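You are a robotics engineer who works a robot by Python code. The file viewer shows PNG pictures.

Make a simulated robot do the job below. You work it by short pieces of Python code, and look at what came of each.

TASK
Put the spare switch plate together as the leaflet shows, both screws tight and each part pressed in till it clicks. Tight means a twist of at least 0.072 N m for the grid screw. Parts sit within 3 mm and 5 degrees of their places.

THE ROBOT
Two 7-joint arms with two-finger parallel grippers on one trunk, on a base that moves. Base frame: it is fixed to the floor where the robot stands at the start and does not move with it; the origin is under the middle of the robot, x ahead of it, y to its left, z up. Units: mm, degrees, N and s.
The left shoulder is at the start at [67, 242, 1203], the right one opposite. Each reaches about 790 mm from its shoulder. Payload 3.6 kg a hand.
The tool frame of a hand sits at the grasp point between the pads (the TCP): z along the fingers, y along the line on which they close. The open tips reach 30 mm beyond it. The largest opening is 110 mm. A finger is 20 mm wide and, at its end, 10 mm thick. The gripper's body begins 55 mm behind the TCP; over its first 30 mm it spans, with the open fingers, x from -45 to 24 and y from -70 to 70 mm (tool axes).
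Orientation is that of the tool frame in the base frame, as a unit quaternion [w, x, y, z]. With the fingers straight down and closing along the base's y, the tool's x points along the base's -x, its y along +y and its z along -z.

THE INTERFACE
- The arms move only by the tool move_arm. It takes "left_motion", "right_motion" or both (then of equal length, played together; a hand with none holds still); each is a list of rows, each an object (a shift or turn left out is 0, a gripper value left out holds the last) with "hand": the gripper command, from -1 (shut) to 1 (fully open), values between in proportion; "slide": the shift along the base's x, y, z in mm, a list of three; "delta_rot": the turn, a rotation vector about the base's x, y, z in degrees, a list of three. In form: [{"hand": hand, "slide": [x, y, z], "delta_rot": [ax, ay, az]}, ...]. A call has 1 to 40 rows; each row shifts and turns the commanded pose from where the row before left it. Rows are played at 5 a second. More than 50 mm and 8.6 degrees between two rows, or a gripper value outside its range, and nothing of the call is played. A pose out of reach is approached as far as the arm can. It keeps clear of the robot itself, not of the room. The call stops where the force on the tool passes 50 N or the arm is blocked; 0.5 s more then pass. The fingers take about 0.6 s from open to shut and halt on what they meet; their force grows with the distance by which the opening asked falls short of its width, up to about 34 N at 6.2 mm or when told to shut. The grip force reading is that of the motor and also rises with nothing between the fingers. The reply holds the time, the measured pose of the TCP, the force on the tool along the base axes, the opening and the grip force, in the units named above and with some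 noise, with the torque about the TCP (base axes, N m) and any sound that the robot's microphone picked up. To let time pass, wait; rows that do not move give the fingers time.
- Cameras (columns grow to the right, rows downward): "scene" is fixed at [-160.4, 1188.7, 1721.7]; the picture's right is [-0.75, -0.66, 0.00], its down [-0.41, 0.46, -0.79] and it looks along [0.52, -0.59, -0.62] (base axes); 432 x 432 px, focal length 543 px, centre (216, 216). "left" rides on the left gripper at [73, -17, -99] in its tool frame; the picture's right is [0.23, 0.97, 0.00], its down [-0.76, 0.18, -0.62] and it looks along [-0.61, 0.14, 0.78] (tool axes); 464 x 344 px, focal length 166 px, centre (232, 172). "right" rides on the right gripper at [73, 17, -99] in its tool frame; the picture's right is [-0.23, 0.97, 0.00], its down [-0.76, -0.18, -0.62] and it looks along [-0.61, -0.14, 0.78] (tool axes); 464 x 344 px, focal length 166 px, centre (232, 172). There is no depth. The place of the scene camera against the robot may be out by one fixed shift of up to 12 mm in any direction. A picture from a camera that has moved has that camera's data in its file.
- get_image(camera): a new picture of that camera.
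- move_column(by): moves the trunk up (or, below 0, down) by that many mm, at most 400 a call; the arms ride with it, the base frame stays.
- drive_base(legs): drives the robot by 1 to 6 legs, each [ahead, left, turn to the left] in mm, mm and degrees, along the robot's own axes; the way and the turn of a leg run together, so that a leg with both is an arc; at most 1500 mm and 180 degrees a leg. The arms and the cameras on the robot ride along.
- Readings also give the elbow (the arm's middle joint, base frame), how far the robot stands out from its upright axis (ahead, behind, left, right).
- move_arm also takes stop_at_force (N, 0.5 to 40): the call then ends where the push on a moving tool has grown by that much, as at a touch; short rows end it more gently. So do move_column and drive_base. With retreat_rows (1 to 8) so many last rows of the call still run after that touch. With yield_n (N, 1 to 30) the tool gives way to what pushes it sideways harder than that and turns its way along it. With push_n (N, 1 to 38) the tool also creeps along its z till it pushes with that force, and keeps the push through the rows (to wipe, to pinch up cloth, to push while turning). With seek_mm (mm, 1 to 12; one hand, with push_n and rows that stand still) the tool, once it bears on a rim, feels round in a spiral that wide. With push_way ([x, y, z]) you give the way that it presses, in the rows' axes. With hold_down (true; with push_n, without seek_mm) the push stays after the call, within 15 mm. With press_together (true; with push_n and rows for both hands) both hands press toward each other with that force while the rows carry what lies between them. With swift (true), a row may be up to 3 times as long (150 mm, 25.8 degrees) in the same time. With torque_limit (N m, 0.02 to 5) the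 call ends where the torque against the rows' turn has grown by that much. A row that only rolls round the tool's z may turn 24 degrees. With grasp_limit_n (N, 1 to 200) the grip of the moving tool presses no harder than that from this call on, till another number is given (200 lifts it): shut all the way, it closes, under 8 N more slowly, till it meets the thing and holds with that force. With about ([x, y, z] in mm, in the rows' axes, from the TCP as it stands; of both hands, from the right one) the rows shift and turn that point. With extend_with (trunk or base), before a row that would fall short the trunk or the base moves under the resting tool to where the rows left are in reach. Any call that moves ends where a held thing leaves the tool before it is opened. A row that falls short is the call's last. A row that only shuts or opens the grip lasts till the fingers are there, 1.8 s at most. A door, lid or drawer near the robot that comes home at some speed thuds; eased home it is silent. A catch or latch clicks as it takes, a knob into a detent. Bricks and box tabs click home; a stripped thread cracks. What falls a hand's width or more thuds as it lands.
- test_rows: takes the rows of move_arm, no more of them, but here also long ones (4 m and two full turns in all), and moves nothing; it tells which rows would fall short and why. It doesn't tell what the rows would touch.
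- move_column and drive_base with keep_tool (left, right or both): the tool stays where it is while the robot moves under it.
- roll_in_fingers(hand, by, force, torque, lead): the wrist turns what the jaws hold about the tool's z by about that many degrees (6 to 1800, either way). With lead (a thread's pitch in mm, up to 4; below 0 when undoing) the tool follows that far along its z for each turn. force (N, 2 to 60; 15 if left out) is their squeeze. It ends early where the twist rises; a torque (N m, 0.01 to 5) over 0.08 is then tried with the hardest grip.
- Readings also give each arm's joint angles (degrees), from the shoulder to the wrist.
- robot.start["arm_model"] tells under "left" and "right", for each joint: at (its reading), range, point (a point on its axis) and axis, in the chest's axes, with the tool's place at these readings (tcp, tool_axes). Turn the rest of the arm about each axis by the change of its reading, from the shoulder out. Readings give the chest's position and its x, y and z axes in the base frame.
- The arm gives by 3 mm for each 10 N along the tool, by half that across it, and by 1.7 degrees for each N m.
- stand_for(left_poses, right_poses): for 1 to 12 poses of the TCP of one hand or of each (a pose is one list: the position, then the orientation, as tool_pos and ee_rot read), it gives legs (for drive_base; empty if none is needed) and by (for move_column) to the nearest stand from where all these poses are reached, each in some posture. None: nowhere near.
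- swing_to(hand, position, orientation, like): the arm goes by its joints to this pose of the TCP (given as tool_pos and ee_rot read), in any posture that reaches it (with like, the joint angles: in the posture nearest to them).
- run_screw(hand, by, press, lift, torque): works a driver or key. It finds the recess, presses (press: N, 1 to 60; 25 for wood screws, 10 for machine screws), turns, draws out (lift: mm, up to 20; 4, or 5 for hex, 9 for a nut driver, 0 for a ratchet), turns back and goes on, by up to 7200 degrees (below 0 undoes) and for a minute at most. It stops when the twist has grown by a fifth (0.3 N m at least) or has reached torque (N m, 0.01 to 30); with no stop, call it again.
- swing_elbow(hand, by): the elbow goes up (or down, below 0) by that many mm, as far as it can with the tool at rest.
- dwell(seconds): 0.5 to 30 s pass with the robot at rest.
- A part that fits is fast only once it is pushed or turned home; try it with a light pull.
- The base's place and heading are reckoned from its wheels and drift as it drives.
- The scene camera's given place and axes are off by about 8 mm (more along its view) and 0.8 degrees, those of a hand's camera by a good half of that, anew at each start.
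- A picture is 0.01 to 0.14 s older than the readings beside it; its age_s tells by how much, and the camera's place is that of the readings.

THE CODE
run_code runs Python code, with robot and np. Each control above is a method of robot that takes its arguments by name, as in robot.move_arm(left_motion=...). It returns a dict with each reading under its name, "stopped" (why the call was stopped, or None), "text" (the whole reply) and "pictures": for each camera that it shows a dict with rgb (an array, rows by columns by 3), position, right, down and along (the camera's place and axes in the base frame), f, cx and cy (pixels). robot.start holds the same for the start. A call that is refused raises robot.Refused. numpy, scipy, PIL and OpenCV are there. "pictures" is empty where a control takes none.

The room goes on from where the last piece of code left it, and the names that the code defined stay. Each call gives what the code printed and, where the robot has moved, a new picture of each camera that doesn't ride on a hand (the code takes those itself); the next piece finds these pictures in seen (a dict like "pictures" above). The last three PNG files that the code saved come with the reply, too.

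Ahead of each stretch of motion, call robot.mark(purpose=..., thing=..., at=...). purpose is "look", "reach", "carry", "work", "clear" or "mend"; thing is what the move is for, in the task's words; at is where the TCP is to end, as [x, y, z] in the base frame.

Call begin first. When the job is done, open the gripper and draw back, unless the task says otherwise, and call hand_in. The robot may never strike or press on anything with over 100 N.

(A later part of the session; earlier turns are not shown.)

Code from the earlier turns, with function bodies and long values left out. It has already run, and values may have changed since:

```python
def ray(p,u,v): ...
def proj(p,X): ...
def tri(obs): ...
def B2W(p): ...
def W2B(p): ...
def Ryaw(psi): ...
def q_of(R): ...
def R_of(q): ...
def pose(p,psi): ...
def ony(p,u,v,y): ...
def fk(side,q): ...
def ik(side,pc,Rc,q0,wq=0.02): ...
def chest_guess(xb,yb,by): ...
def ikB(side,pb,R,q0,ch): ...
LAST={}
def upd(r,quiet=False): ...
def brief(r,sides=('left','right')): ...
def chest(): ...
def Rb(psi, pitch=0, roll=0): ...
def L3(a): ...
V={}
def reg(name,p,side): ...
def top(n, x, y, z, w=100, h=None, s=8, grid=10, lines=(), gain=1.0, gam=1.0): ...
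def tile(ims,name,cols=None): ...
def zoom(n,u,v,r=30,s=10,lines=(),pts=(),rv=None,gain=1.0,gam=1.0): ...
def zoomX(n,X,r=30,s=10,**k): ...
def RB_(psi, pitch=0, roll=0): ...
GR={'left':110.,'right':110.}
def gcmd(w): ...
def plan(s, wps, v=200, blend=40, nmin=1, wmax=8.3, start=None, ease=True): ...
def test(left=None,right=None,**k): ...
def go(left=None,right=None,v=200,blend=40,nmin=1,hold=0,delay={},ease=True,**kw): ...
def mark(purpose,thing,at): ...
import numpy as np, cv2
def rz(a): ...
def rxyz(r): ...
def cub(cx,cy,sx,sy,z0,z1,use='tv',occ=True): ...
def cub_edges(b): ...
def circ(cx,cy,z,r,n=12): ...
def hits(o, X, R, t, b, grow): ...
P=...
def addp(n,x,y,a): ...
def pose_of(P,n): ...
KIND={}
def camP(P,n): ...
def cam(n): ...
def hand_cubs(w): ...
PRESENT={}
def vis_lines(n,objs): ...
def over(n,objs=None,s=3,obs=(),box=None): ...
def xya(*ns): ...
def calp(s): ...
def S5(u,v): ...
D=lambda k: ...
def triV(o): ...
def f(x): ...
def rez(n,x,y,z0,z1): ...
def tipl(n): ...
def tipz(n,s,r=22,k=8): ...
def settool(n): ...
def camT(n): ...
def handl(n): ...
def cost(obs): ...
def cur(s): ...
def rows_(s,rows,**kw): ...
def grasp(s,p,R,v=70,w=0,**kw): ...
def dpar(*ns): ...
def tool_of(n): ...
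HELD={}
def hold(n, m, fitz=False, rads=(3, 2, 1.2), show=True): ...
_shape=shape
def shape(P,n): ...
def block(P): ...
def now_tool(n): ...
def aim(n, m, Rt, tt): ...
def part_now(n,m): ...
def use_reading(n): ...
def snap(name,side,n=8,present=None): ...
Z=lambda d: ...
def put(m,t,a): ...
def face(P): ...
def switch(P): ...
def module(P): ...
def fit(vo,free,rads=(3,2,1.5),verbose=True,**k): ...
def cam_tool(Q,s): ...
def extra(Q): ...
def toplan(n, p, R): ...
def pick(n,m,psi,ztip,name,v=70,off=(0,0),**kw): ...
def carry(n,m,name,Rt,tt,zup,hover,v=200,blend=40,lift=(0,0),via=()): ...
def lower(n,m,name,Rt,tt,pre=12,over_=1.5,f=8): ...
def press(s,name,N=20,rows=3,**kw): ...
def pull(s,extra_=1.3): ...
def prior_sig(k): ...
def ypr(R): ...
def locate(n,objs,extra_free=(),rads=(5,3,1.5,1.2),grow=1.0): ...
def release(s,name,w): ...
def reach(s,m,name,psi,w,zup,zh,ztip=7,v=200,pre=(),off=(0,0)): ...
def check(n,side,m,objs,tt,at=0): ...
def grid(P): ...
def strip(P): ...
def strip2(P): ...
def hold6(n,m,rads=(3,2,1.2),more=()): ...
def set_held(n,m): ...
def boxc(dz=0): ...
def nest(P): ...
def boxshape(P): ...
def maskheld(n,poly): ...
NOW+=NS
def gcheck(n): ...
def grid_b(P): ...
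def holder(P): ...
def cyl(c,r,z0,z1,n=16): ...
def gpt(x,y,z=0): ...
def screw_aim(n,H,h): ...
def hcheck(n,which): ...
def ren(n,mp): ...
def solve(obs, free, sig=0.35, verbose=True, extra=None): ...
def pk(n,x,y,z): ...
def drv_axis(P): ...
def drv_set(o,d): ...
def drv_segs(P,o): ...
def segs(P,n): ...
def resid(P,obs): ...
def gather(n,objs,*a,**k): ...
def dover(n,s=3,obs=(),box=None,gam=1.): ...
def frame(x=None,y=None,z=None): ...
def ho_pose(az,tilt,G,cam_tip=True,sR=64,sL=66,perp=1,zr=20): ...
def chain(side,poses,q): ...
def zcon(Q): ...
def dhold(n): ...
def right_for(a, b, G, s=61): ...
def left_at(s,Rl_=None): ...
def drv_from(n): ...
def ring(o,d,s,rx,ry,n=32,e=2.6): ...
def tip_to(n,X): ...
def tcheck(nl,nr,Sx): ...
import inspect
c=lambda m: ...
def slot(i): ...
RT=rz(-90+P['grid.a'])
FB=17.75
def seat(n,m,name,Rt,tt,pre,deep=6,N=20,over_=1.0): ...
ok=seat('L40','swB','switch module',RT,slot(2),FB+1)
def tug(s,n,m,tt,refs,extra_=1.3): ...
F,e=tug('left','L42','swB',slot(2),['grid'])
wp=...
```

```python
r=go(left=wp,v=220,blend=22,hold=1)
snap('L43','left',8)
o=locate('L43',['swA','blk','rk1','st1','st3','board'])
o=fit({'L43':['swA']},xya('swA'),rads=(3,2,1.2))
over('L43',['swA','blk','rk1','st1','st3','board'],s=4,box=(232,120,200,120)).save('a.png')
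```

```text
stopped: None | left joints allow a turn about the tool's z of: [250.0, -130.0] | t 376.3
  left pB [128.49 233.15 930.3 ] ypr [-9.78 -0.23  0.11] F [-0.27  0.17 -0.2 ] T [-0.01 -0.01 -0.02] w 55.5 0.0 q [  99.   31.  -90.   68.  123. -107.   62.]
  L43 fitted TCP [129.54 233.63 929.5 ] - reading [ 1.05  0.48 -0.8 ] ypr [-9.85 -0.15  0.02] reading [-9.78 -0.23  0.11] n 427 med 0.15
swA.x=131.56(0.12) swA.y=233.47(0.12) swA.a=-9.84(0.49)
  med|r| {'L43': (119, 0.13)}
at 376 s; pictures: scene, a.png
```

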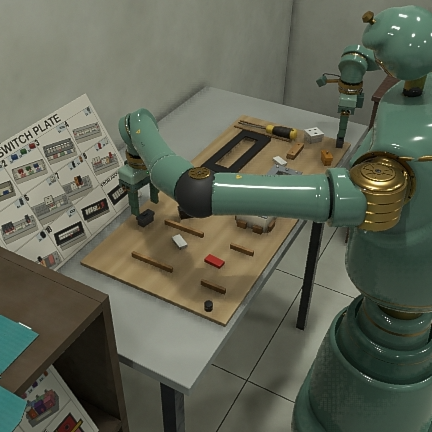

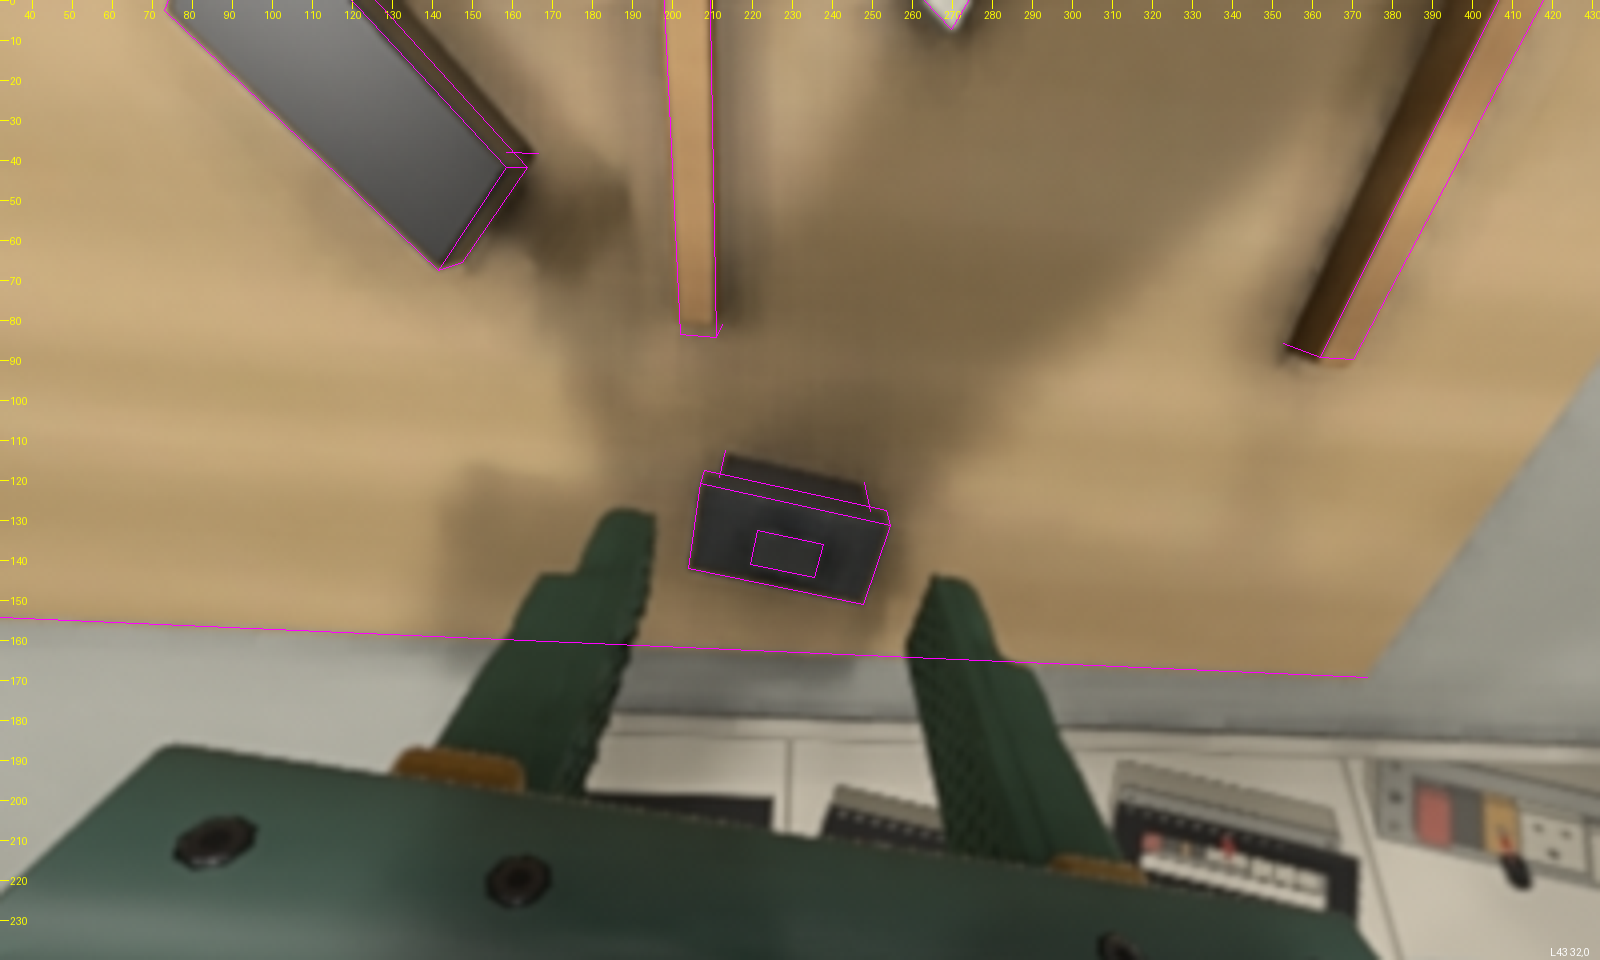

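```python
r=pick('L43','swA',P['swA.a'],22,'switch module')
snap('L44','left',8)
locate('L44',['blk','st1','st3','board'])
o=hold('L44','swA')
i1=over('L44',['swA','st3'],s=8,box=(230,130,55,50))
assert 42.5<LAST['left_width']<45 and np.abs(HELD['swA'][1][:2]).max()<2
r=carry('L44','swA','switch module',RT,slot(1),970,FB+3,v=220,blend=20)
o=check('L45','left','swA',['grid'],slot(1),at=-90+P['grid.a'])
tile([i1,over('L45',['grid','swA','swB','swC'],s=8,box=(230,130,55,50))],'a.png',2)
```

```text
target [130.5  232.99 903.02]
stopped: None | left joints allow a turn about the tool's z of: [240.0, -120.0] | t 378.4
  left pB [133.14 233.29 903.9 ] ypr [-9.78 -0.12  0.11] F [-0.43 -0.1  -0.7 ] T [-0.02  0.01 -0.03] w 43.7 34.0 q [  96.   30.  -89.   66.  119. -104.   60.]
  cur [133.14 233.29 903.9 ]
  L44 fitted TCP [132.65 234.4  903.04] - reading [-0.49  1.1  -0.86] ypr [-9.46  0.03 -0.07] reading [-9.78 -0.12  0.11] n 264 med 0.22
swA.x=131.40(0.11) swA.y=234.79(0.16) swA.a=-9.75(0.49)
  med|r| {'L44': (117, 0.2)}
in hand [ 1.27  0.25 52.81] yaw -179.71159422090534
stopped: None | left joints allow a turn about the tool's z of: [240.0, -190.0] | t 381.8
  left pB [-109.91   86.26  955.2 ] ypr [-89.94  -0.02   0.16] F [-0.28 -0.76  0.4 ] T [-0.   -0.01 -0.02] w 43.7 33.5 q [  98.   28.  -85.  124.  128. -115.   44.]
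  L45 fitted TCP [-109.99   86.81  955.03] - reading [-0.08  0.55 -0.17] ypr [-89.8    0.04   0.04] reading [-89.94  -0.02   0.16] n 158 med 0.13
  part - place [-1.47 -0.82 20.54] yaw 0.0
at 382 s; pictures: scene, a.png
```

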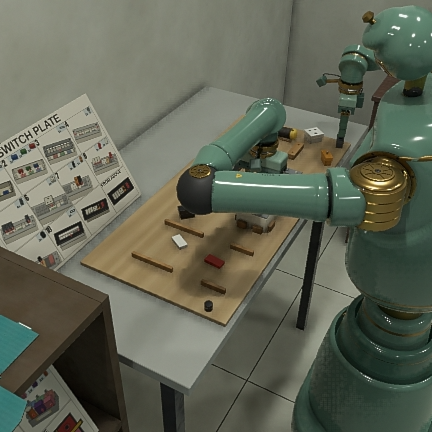

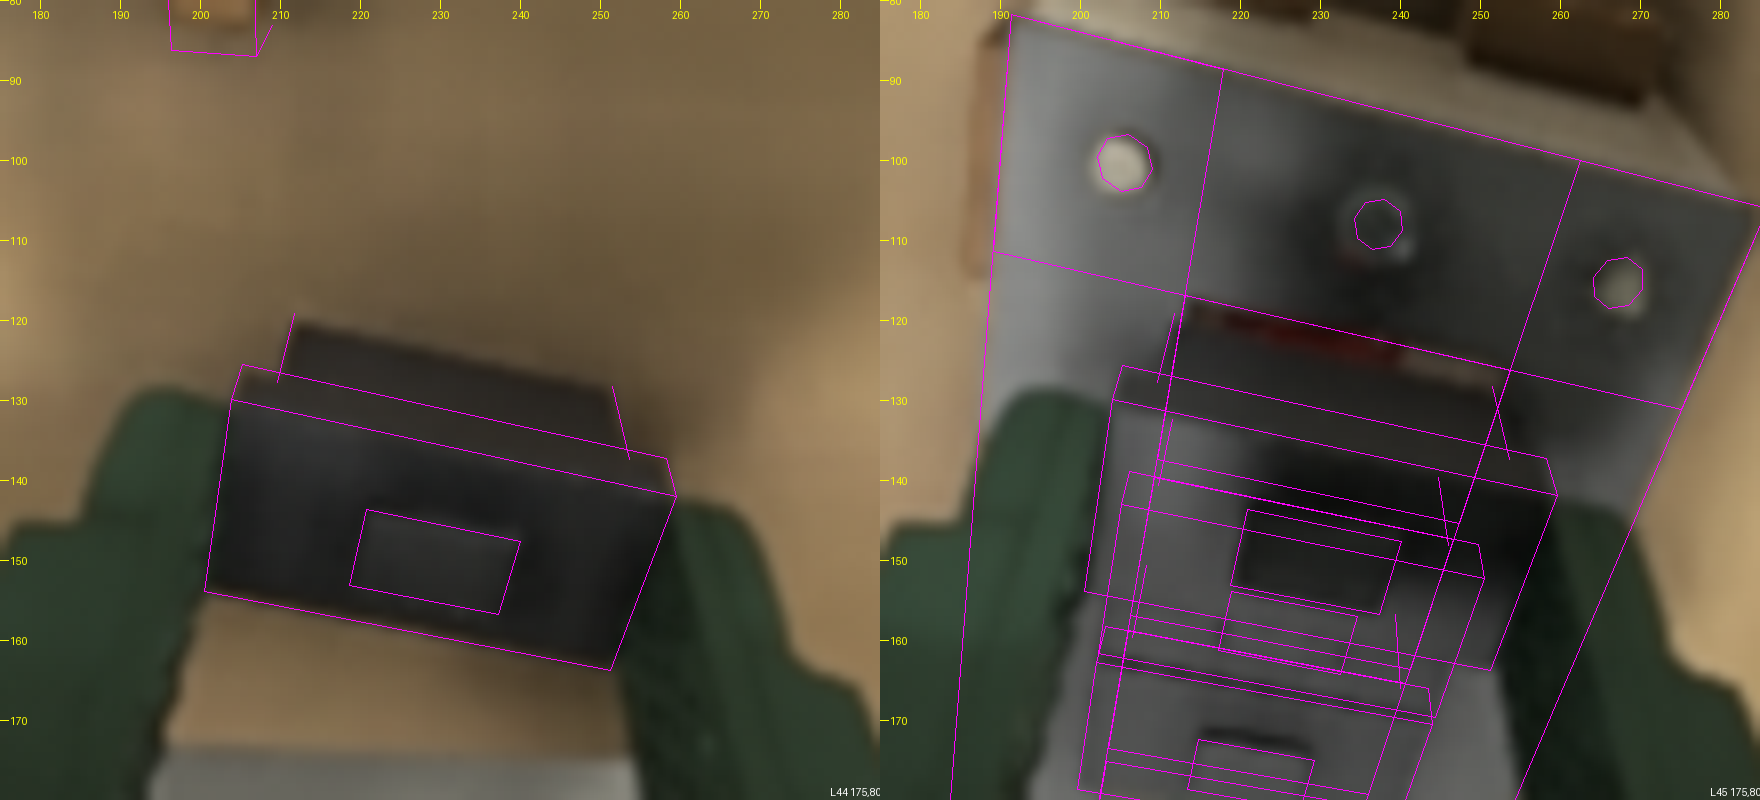

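```python
e0=pose_of(P,'swA')[1]-slot(1)
ok=seat('L45','swA','switch module',RT,slot(1)+np.r_[0.3*e0[:2],-0.7],FB+1.7);print(ok)
if ok: F,e=tug('left','L46','swA',slot(1),['grid'])
else: check('L46','left','swA',['grid'],slot(1),at=-90+P['grid.a'])
over('L46',['grid','swA','swB','swC'],s=8,box=(230,135,65,60)).save('a.png')
```

```text
stopped: stopped in row 3 (left hand): the force on the tool changed by as much as was asked; the commanded pose now lies on the row's line, as far along as the tool got | left joints allow a turn about the tool's z of: [240.0, -190.0] / stopped in row 3 (left hand): the force on the tool changed by as much as was asked; the commanded pose now lies on the row's line, as far along as the tool got | t 383.0
  left pB [-107.74   87.19  952.7 ] ypr [-90.03   0.07   0.09] F [-0.05  0.22  1.9 ] T [-0.02  0.11 -0.02] w 43.7 33.6 q [  97.   28.  -86.  123.  127. -115.   43.]
  part - place [ 1.07  0.44 18.74]
stopped: stopped in row 2 (left hand): it sank and bears again, or is held from two sides; the commanded pose is now the measured one | left joints allow a turn about the tool's z of: [240.0, -180.0] / the left tool went since the first touch: [0.3, 0.8, -16.7] / heard: snap / stopped in row 2 (left hand): it sank and bears again, or is held from two sides; the commanded pose is now the measured one | t 386.9
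  left pB [-107.73   87.7   935.1 ] ypr [-90.03   0.     0.  ] F [-1.43  0.03  1.6 ] T [ 0.   -0.04 -0.01] w 43.7 34.1 q [  95.   29.  -87.  123.  124. -114.   42.]
  cur [-107.73   87.7   935.1 ]
  part - place [1.01 0.88 1.14]
True
stopped: None | left joints allow a turn about the tool's z of: [240.0, -180.0] | t 387.9
  left pB [-107.27   87.9   935.6 ] ypr [-90.03  -0.05  -0.25] F [-3.43 -0.64 -3.3 ] T [-0.01  0.14  0.  ] w 43.7 33.8 q [  95.   29.  -87.  123.  124. -114.   42.]
  cur [-107.27   87.9   935.6 ]
  pull: rose 0.5 mean force [-1.81, -1.52, -2.9]
  L46 fitted TCP [-108.3    87.68  934.58] - reading [-1.03 -0.22 -1.02] ypr [-90.    -0.01  -0.41] reading [-90.03  -0.05  -0.25] n 124 med 0.15
  part - place [-0.18  0.01  0.09]
at 388 s; pictures: scene, a.png
```

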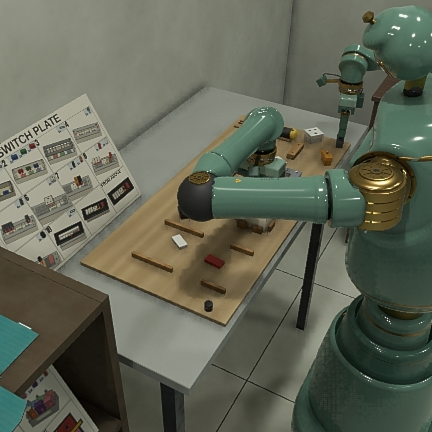

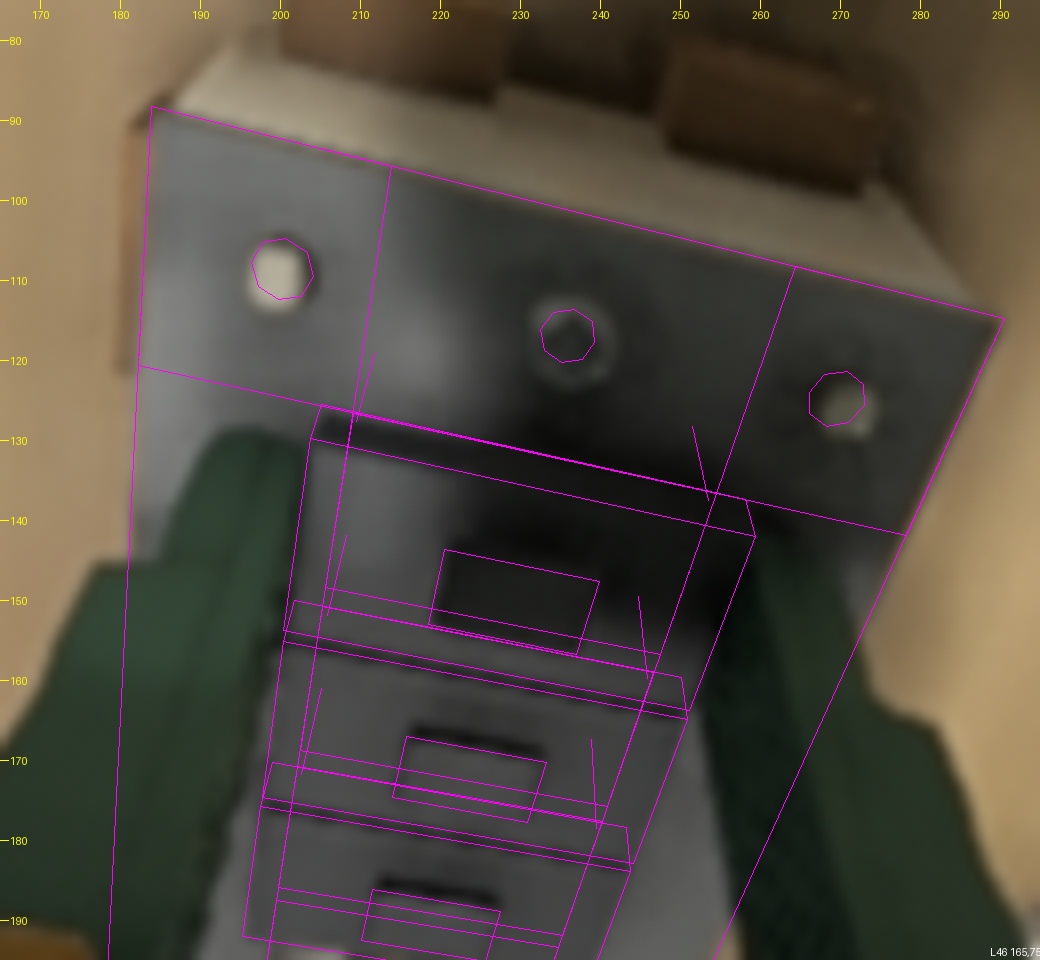

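```python
put('swA',slot(1),-90+P['grid.a'])
release('left','switch module',54)
wl=reach('left','blk','blank module',P['blk.a'],56,962,934,ztip=22)
snap('R37','right',8);locate('R37',['swD','dim','board','ho','rk3']);fit({'R37':['swD']},xya('swD'),rads=(3,2,1.2))
t=pose_of(P,'swD')[1];p,R=toplan('R37',[t[0],t[1],t[2]+21.5+30],RB_(P['swD.a']-180));print(p)
mark('reach','switch module',p)
nl=len(plan('left',wl,v=200,blend=20)[0])
rl,_=plan('left',wl,v=200,blend=20);rr,_=plan('right',[(p,R,None)],v=70)
rr=[{'slide':[0,0,0]}]*max(0,len(rl)-len(rr))+rr;rl=rl+[{'slide':[0,0,0]}]*(len(rr)-len(rl))
r=robot.move_arm(left_motion=rl+[{'slide':[0,0,0]}],right_motion=rr+[{'hand':-1}]);GR['left']=56.;GR['right']=0.;upd(r)
snap('R38','right',8);locate('R38',['dim','board','ho','rk3'])
P['swD.a']-=180
o=hold('R38','swD')
snap('L47','left',8);locate('L47',['blk','st3','board','rk1','rk2','face']);fit({'L47':['blk']},xya('blk'),rads=(3,2,1.2))
tile([over('R38',['swD'],s=8,box=(232,130,55,50)),over('L47',['blk','st3'],s=8,box=(230,130,55,50))],'a.png',2)
```

```text
stopped: None | left joints allow a turn about the tool's z of: [240.0, -180.0] | t 388.5
  left pB [-105.95   87.39  935.5 ] ypr [-90.03   0.32   0.04] F [ 0.32 -0.38 -0.1 ] T [ 0.06  0.01 -0.05] w 53.8 0.1 q [  95.   28.  -87.  123.  124. -114.   42.]
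  cur [-105.95   87.39  935.5 ]
[9] every row is in reach
  R37 fitted TCP [-170.49 -380.42  931.41] - reading [-0.53 -0.35 -0.29] ypr [-164.59    0.11   -0.23] reading [-164.61    0.08   -0.33] n 295 med 0.17
swD.x=-169.31(0.10) swD.y=-381.00(0.11) swD.a=16.36(0.41)
  med|r| {'R37': (160, 0.14)}
[-168.78 -380.65  902.02]
stopped: None | left joints allow a turn about the tool's z of: [250.0, -150.0] / right joints allow a turn about the tool's z of: [180.0, -160.0] | t 391.6
  left pB [ 54.23 159.36 934.9 ] ypr [-45.04  -0.39  -0.13] F [-0.05 -0.19 -0.2 ] T [-0.   -0.02 -0.02] w 55.7 0.1 q [  97.   32.  -87.   91.  122. -110.   50.]
  right pB [-169.18 -382.    901.4 ] ypr [-163.78   -0.02   -0.36] F [-0.78  0.18  0.8 ] T [-0.01  0.04 -0.01] w 43.7 34.4 q [  99.   96.  -99.  135. -128.   99.   -7.]
  R38 fitted TCP [-169.19 -381.72  901.14] - reading [-0.01  0.28 -0.26] ypr [-163.62   -0.06   -0.35] reading [-163.78   -0.02   -0.36] n 155 med 0.14
swD.x=-169.32(0.09) swD.y=-381.79(0.15) swD.a=-164.14(0.34)
  med|r| {'R38': (159, 0.26)}
in hand [-0.09  0.35 50.91] yaw -179.48481662697824
  L47 fitted TCP [ 53.43 159.77 934.31] - reading [-0.8   0.41 -0.59] ypr [-44.99  -0.43  -0.19] reading [-45.04  -0.39  -0.13] n 355 med 0.22
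blk.x=54.14(0.14) blk.y=159.87(0.13) blk.a=-44.84(0.52)
  med|r| {'L47': (82, 0.24)}
at 392 s; pictures: scene, a.png
```

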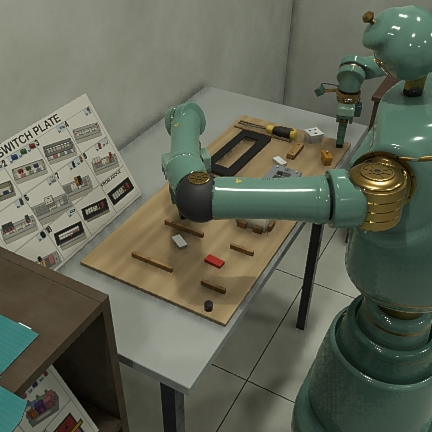

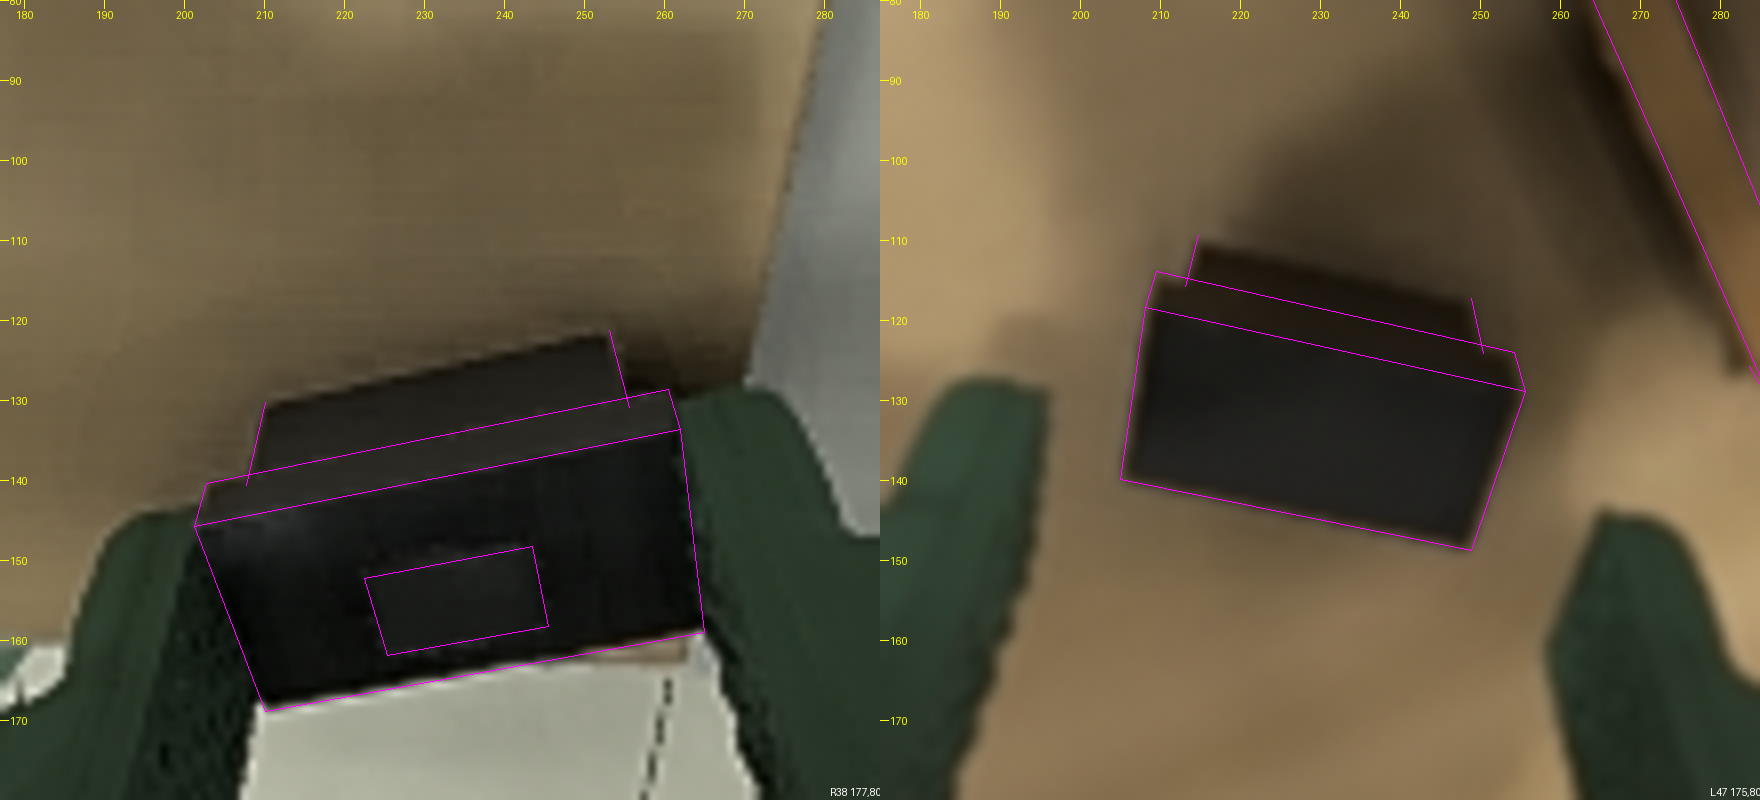

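```python
r=carry('R38','swD','switch module',RT,slot(7),968,FB+3,v=220,blend=20)
o=check('R39','right','swD',['grid','swA','swB','swC'],slot(7),at=-90+P['grid.a'])
over('R39',['grid','swA','swB','swC','swD'],s=6,box=(232,100,120,100)).save('a.png')
```

```text
stopped: None | right joints allow a turn about the tool's z of: [230.0, -150.0] | t 394.6
  right pB [-108.32  -73.67  952.5 ] ypr [-89.7   -0.23  -0.11] F [ 0.32 -0.38 -0.2 ] T [ 0.02  0.03 -0.03] w 43.7 34.0 q [ 105.   30.  -93.  124. -121.  106.  -30.]
  R39 fitted TCP [-109.23  -73.08  953.15] - reading [-0.92  0.59  0.65] ypr [-89.68   0.08  -0.17] reading [-89.7   -0.23  -0.11] n 367 med 0.21
  part - place [-0.55  1.71 20.55] yaw -0.1
at 395 s; pictures: scene, a.png
```

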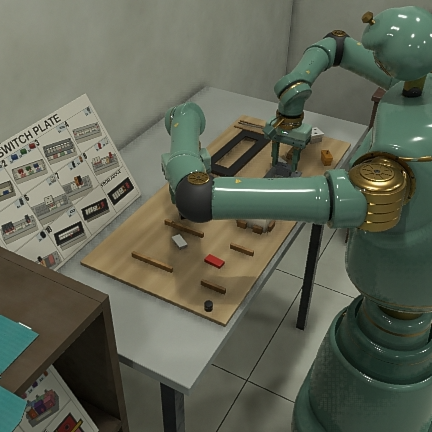

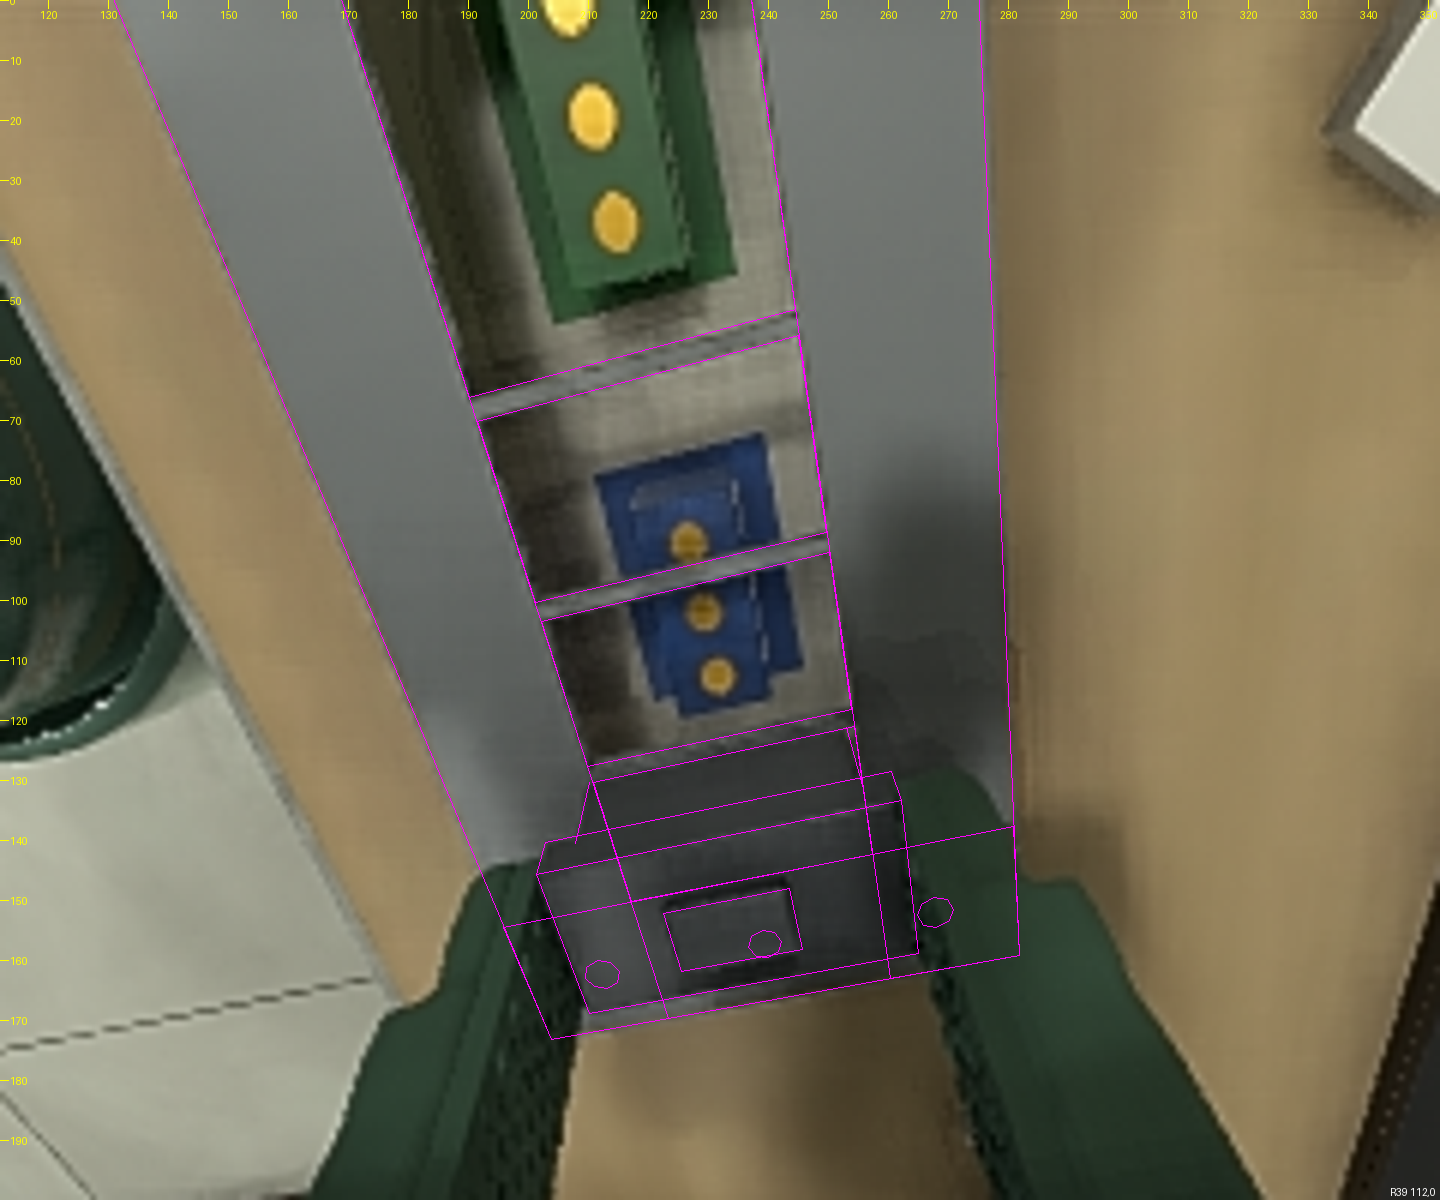

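```python
ok=seat('R39','swD','switch module',RT,slot(7)+[0,0,-0.5],FB+1.7);print(ok)
if ok: F,e=tug('right','R40','swD',slot(7),['grid'])
else: check('R40','right','swD',['grid'],slot(7),at=-90+P['grid.a'])
over('R40',['grid','swD'],s=8,box=(232,130,65,60)).save('a.png')
```

```text
stopped: None | right joints allow a turn about the tool's z of: [230.0, -150.0] | t 396.3
  right pB [-108.06  -75.68  934.  ] ypr [-89.86  -0.09   0.07] F [-0.61  0.04  7.2 ] T [-0.01 -0.02  0.01] w 43.7 33.7 q [ 103.   30.  -95.  124. -124.  104.  -29.]
  part - place [-0.13 -0.17  2.56]
stopped: None | right joints allow a turn about the tool's z of: [230.0, -150.0] / heard: snap | t 397.1
  right pB [-107.78  -74.    933.3 ] ypr [-89.86  -0.16  -0.02] F [ 0.53  1.83 20.3 ] T [-0.17  0.23 -0.02] w 43.7 33.5 q [ 103.   30.  -95.  124. -123.  104.  -30.]
  cur [-107.78  -74.    933.3 ]
  part - place [0.07 1.44 1.85]
True
stopped: None | right joints allow a turn about the tool's z of: [230.0, -150.0] | t 398.2
  right pB [-106.2   -75.19  932.9 ] ypr [-89.86  -0.23  -0.11] F [-0.67  2.41 -1.4 ] T [-0.09  0.1  -0.02] w 43.7 34.0 q [ 103.   30.  -95.  124. -123.  104.  -29.]
  cur [-106.2   -75.19  932.9 ]
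  pull: rose -0.4 mean force [-1.03, 2.15, -1.4]
  R40 fitted TCP [-107.79  -74.31  933.85] - reading [-1.58  0.87  0.95] ypr [-89.72  -0.27  -0.31] reading [-89.86  -0.23  -0.11] n 332 med 0.2
  part - place [0.77 0.17 1.26]
at 398 s; pictures: scene, a.png
```

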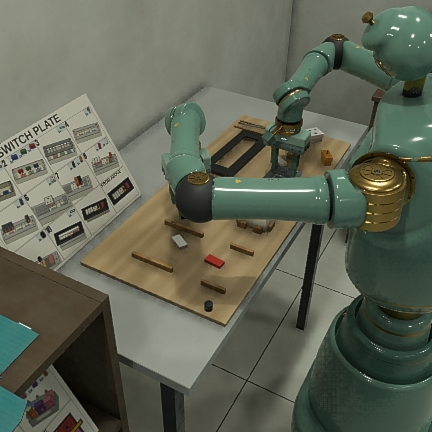

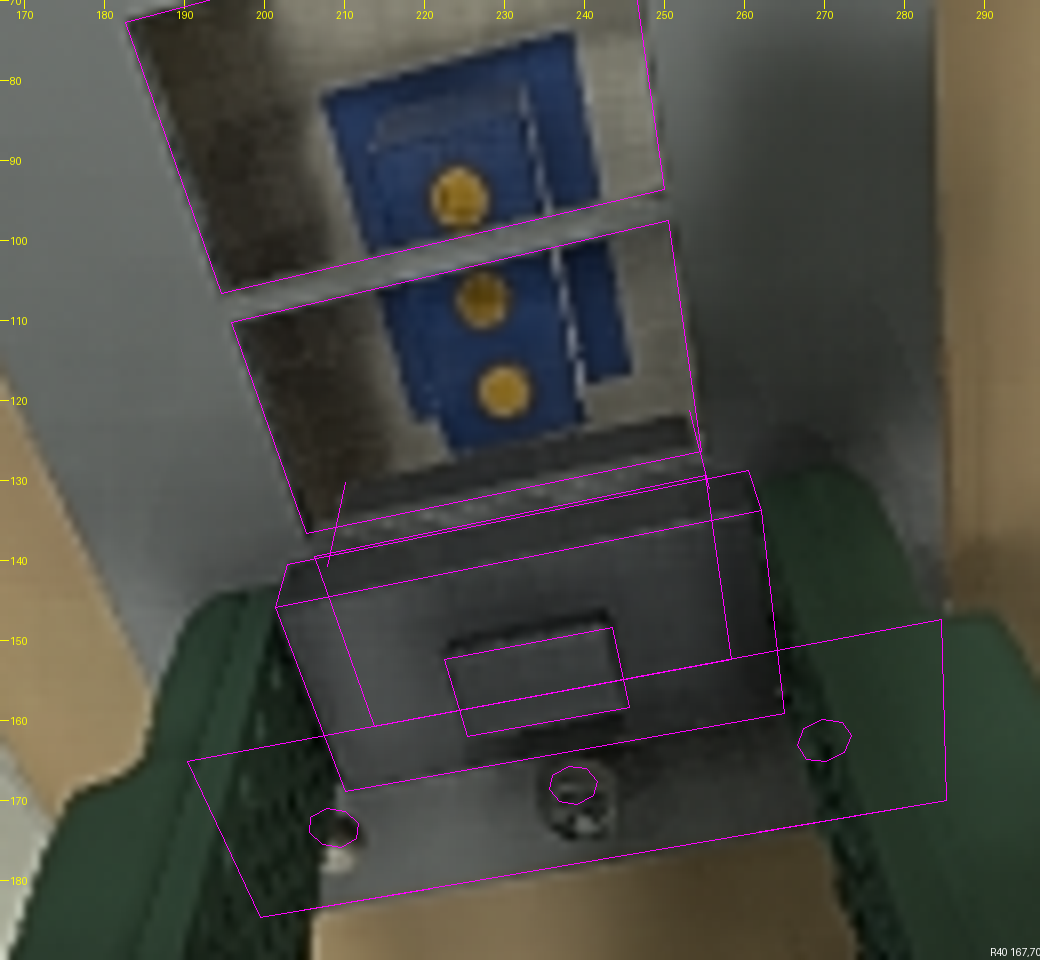

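```python
put('swD',slot(7),-90+P['grid.a'])
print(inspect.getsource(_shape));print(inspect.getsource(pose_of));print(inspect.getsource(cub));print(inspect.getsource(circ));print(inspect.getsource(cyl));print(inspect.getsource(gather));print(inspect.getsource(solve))
tile([top(n,-87,-369,880.5,90,90,s=7) for n in ('R18','R11','R35','R36')],'a.png',2)
```

```text
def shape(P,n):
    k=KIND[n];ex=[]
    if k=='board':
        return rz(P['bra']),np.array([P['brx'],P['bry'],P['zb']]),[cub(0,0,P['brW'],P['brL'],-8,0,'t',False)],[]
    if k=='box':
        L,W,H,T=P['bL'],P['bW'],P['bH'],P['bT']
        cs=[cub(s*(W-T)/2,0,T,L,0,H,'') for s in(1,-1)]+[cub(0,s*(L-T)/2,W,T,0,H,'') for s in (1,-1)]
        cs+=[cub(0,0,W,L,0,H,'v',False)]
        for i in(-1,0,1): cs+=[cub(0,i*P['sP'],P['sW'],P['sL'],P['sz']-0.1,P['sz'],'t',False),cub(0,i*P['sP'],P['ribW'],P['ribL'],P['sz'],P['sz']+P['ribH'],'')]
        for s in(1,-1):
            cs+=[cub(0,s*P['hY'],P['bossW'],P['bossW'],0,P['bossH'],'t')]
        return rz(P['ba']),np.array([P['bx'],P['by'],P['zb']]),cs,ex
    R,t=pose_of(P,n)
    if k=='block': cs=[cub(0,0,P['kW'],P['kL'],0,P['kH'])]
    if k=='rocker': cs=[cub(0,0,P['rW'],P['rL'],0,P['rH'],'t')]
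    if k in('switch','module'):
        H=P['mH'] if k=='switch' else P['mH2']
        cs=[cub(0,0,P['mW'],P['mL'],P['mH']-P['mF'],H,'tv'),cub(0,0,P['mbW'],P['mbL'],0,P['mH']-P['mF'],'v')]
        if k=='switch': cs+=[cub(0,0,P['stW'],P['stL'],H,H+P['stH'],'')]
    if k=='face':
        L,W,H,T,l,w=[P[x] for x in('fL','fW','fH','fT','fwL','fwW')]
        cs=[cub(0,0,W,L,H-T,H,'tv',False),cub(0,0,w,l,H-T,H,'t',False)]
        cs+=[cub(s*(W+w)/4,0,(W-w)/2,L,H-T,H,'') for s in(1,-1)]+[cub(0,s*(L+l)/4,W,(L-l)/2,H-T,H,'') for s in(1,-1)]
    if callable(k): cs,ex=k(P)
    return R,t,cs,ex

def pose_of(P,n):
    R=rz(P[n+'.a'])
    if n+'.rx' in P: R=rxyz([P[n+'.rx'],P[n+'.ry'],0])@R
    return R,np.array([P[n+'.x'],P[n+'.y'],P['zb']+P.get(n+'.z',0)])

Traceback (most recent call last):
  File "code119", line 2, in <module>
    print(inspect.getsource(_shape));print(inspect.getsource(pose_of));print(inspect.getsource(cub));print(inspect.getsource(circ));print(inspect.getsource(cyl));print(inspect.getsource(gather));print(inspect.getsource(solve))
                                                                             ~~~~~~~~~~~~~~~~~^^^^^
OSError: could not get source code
at 398 s; pictures: none, as the robot has not moved
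```

```python
print(cub(0,0,1,2,0,3))
tile([top(n,-87,-369,880.5,90,90,s=7) for n in ('R18','R11','R35','R36')],'a.png',2)
```

```text
{'c': array([0. , 0. , 1.5]), 'h': array([0.5, 1. , 1.5]), 'use': 'tv', 'occ': True}
at 398 s; pictures: a.png
```

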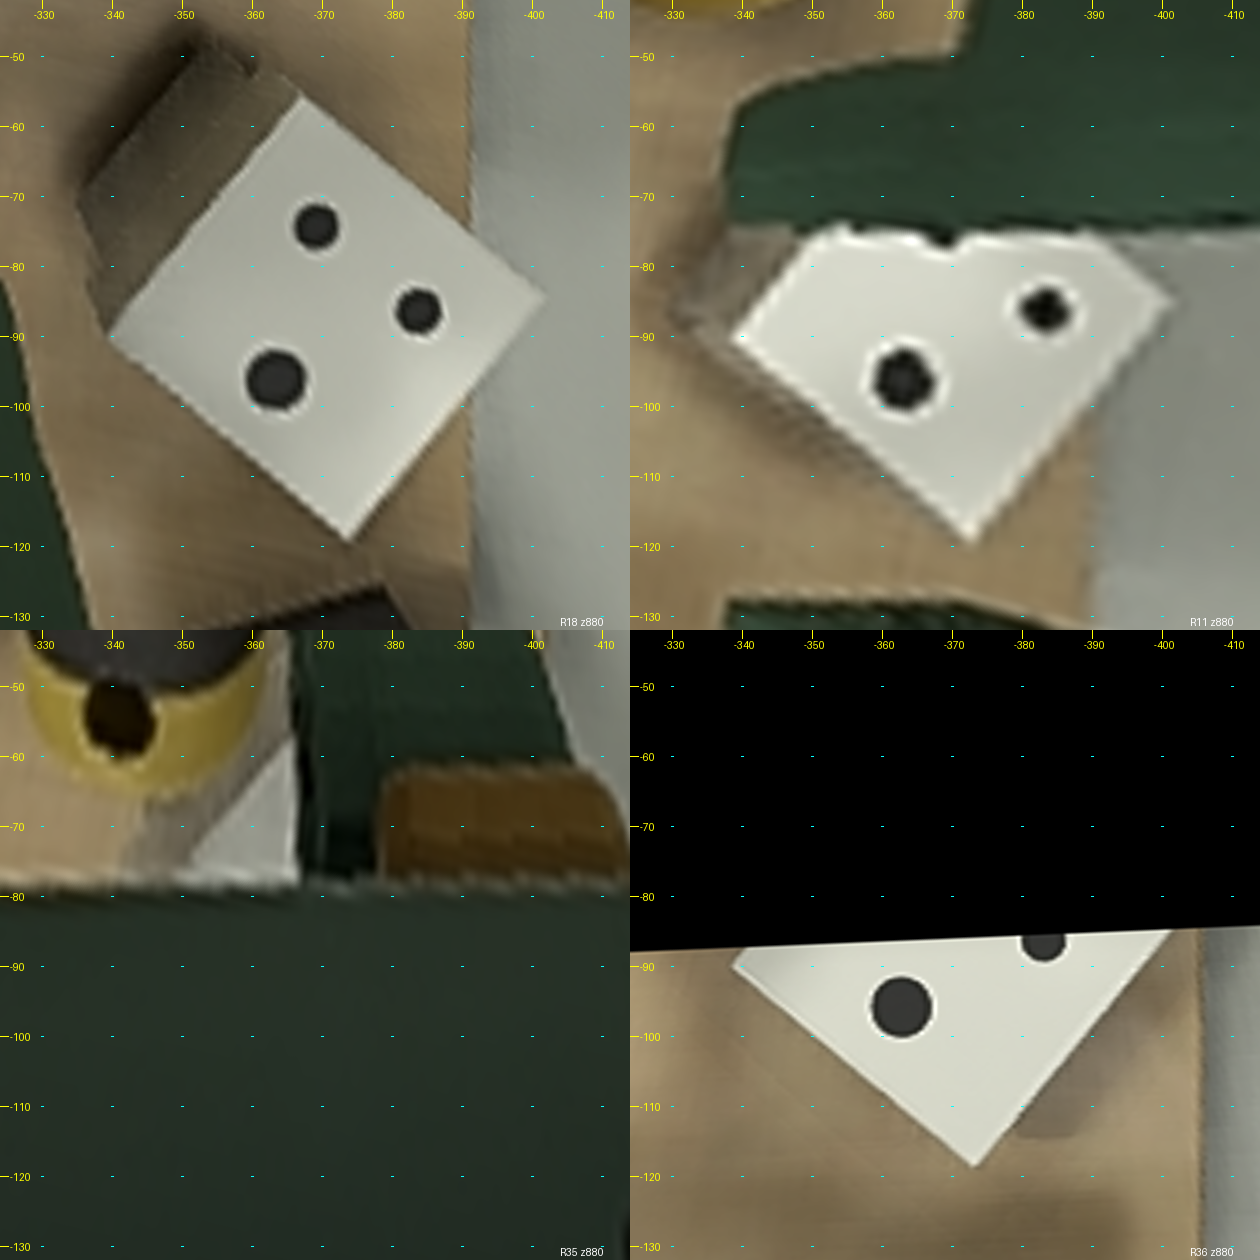

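```python
P.update({'soW':45.4,'sobW':43.4,'soH':30.28,'so.x':-87.1,'so.y':-370.4,'so.a':50.7,'so.z':0.})
def socket(P):
    H=P['soH'];F=P['mH']-P['mF']
    cs=[cub(0,0,P['soW'],P['mL'],F,H,'tv'),cub(0,0,P['sobW'],P['mbL'],0,F,'v')]
    ex=circ(0,11.6,H,4.3,12)+circ(9.4,-8.4,H,3.2,10)+circ(-9.4,-8.4,H,3.2,10)
    return cs,[]
KIND['so']=socket;NOW.append('so')
for n in ('R18','R36','R37'): PRESENT[n].append('so')
fit({'R18':['so'],'R36':['so'],'R37':['so']},xya('so')+['soW','soH','sobW'],rads=(3,2,1.2))
release('right','switch module',54)
wp=reach('right','so','socket',P['so.a']-180,57,962,934,ztip=22.5)
r=go(right=wp,v=220,blend=22,hold=1)
snap('R41','right',8)
o=locate('R41',['so','dim','board','ho','rk3','face'])
o=fit({'R41':['so']},xya('so'),rads=(3,2,1.2))
over('R41',['so','dim','board','ho','rk3','face'],s=4,box=(232,120,200,120)).save('a.png')
```

```text
so.x=-87.08(0.05) so.y=-370.12(0.05) so.a=50.45(0.11) soW=45.17(0.11) soH=30.61(0.12) sobW=41.06(1.09)
  med|r| {'R18': (166, 0.16), 'R36': (110, 0.09), 'R37': (110, 0.09)}
stopped: None | right joints allow a turn about the tool's z of: [230.0, -150.0] | t 398.8
  right pB [-108.01  -76.31  934.  ] ypr [-89.86  -0.21  -0.27] F [ 0.08 -0.53  0.  ] T [0.03 0.   0.01] w 53.6 0.0 q [ 103.   30.  -95.  124. -123.  104.  -30.]
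  cur [-108.01  -76.31  934.  ]
[11] every row is in reach
stopped: None | right joints allow a turn about the tool's z of: [210.0, -130.0] | t 401.3
  right pB [ -86.56 -367.13  933.3 ] ypr [-129.34    0.26    0.02] F [ 1.54 -0.46 -0.2 ] T [-0.01  0.01 -0.03] w 56.8 0.1 q [ 105.   81.  -97.  121. -124.  105.  -43.]
  R41 fitted TCP [ -86.9  -368.38  933.45] - reading [-0.34 -1.25  0.15] ypr [-129.51    0.11    0.07] reading [-129.34    0.26    0.02] n 451 med 0.18
so.x=-87.14(0.08) so.y=-370.12(0.08) so.a=50.39(0.26)
  med|r| {'R41': (139, 0.16)}
at 401 s; pictures: scene, a.png
```

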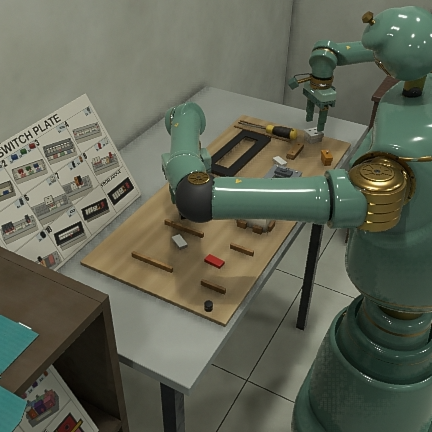

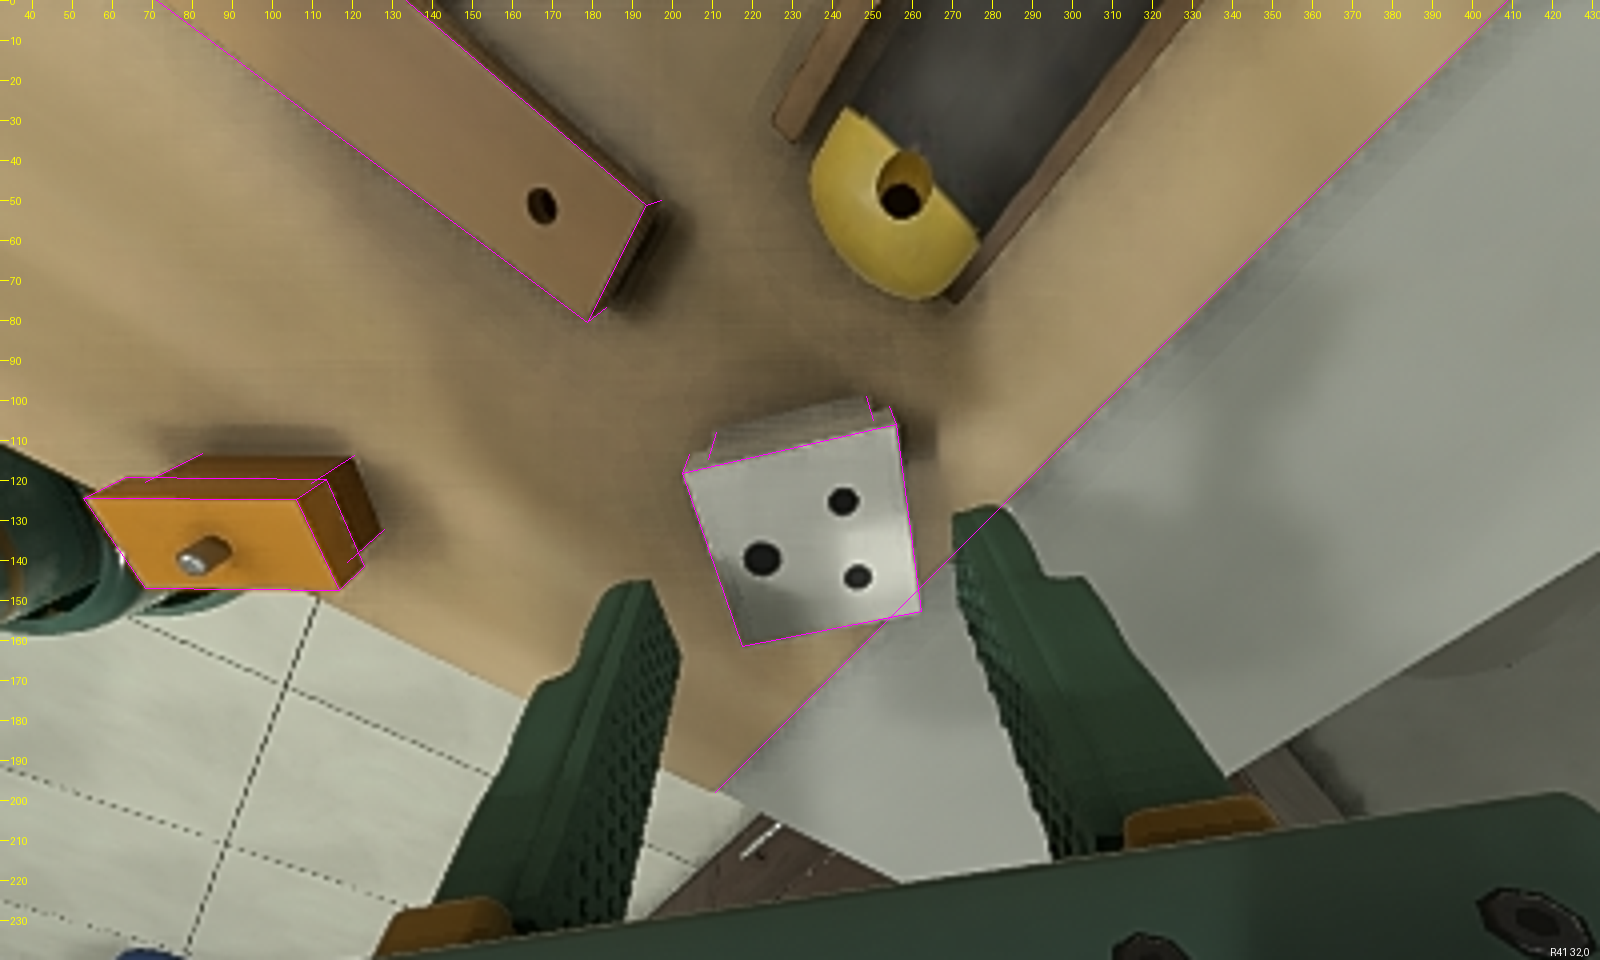

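```python
r=pick('R41','so',P['so.a']-180,22.5,'socket')
snap('R42','right',8)
locate('R42',['dim','board','ho','rk3'])
o=hold('R42','so')
i1=over('R42',['so'],s=7,box=(232,135,60,55))
assert 42.5<LAST['right_width']<45 and np.abs(HELD['so'][1][:2]).max()<2
pt,R=aim('R42','so',RT,slot(4));print(pt,ypr(R.as_matrix()))
p0,R0_=cur('right')
test(right=[([p0[0],p0[1],972],R0_),([pt[0],pt[1],972],R),(pt+[0,0,21],None)],v=220,blend=20)
i1.save('a.png')
```

```text
target [ -86.81 -368.87  902.58]
stopped: None | right joints allow a turn about the tool's z of: [210.0, -130.0] | t 403.5
  right pB [ -87.01 -371.24  902.  ] ypr [-129.34    0.26    0.02] F [0.58 0.28 0.6 ] T [ 0.01 -0.04  0.01] w 43.8 33.7 q [ 101.   81.  -99.  121. -125.   99.  -41.]
  cur [ -87.01 -371.24  902.  ]
  R42 fitted TCP [ -88.2  -371.35  902.93] - reading [-1.19 -0.11  0.93] ypr [-129.53    0.1    -0.03] reading [-129.34    0.26    0.02] n 359 med 0.14
so.x=-87.21(0.09) so.y=-370.28(0.09) so.a=50.54(0.25)
  med|r| {'R42': (123, 0.22)}
in hand [ 1.36  0.11 52.7 ] yaw -0.07474861478642161
[-107.08    8.62  933.45] [90.02  0.26  0.02]
[21] every row is in reach
at 403 s; pictures: scene, a.png
```

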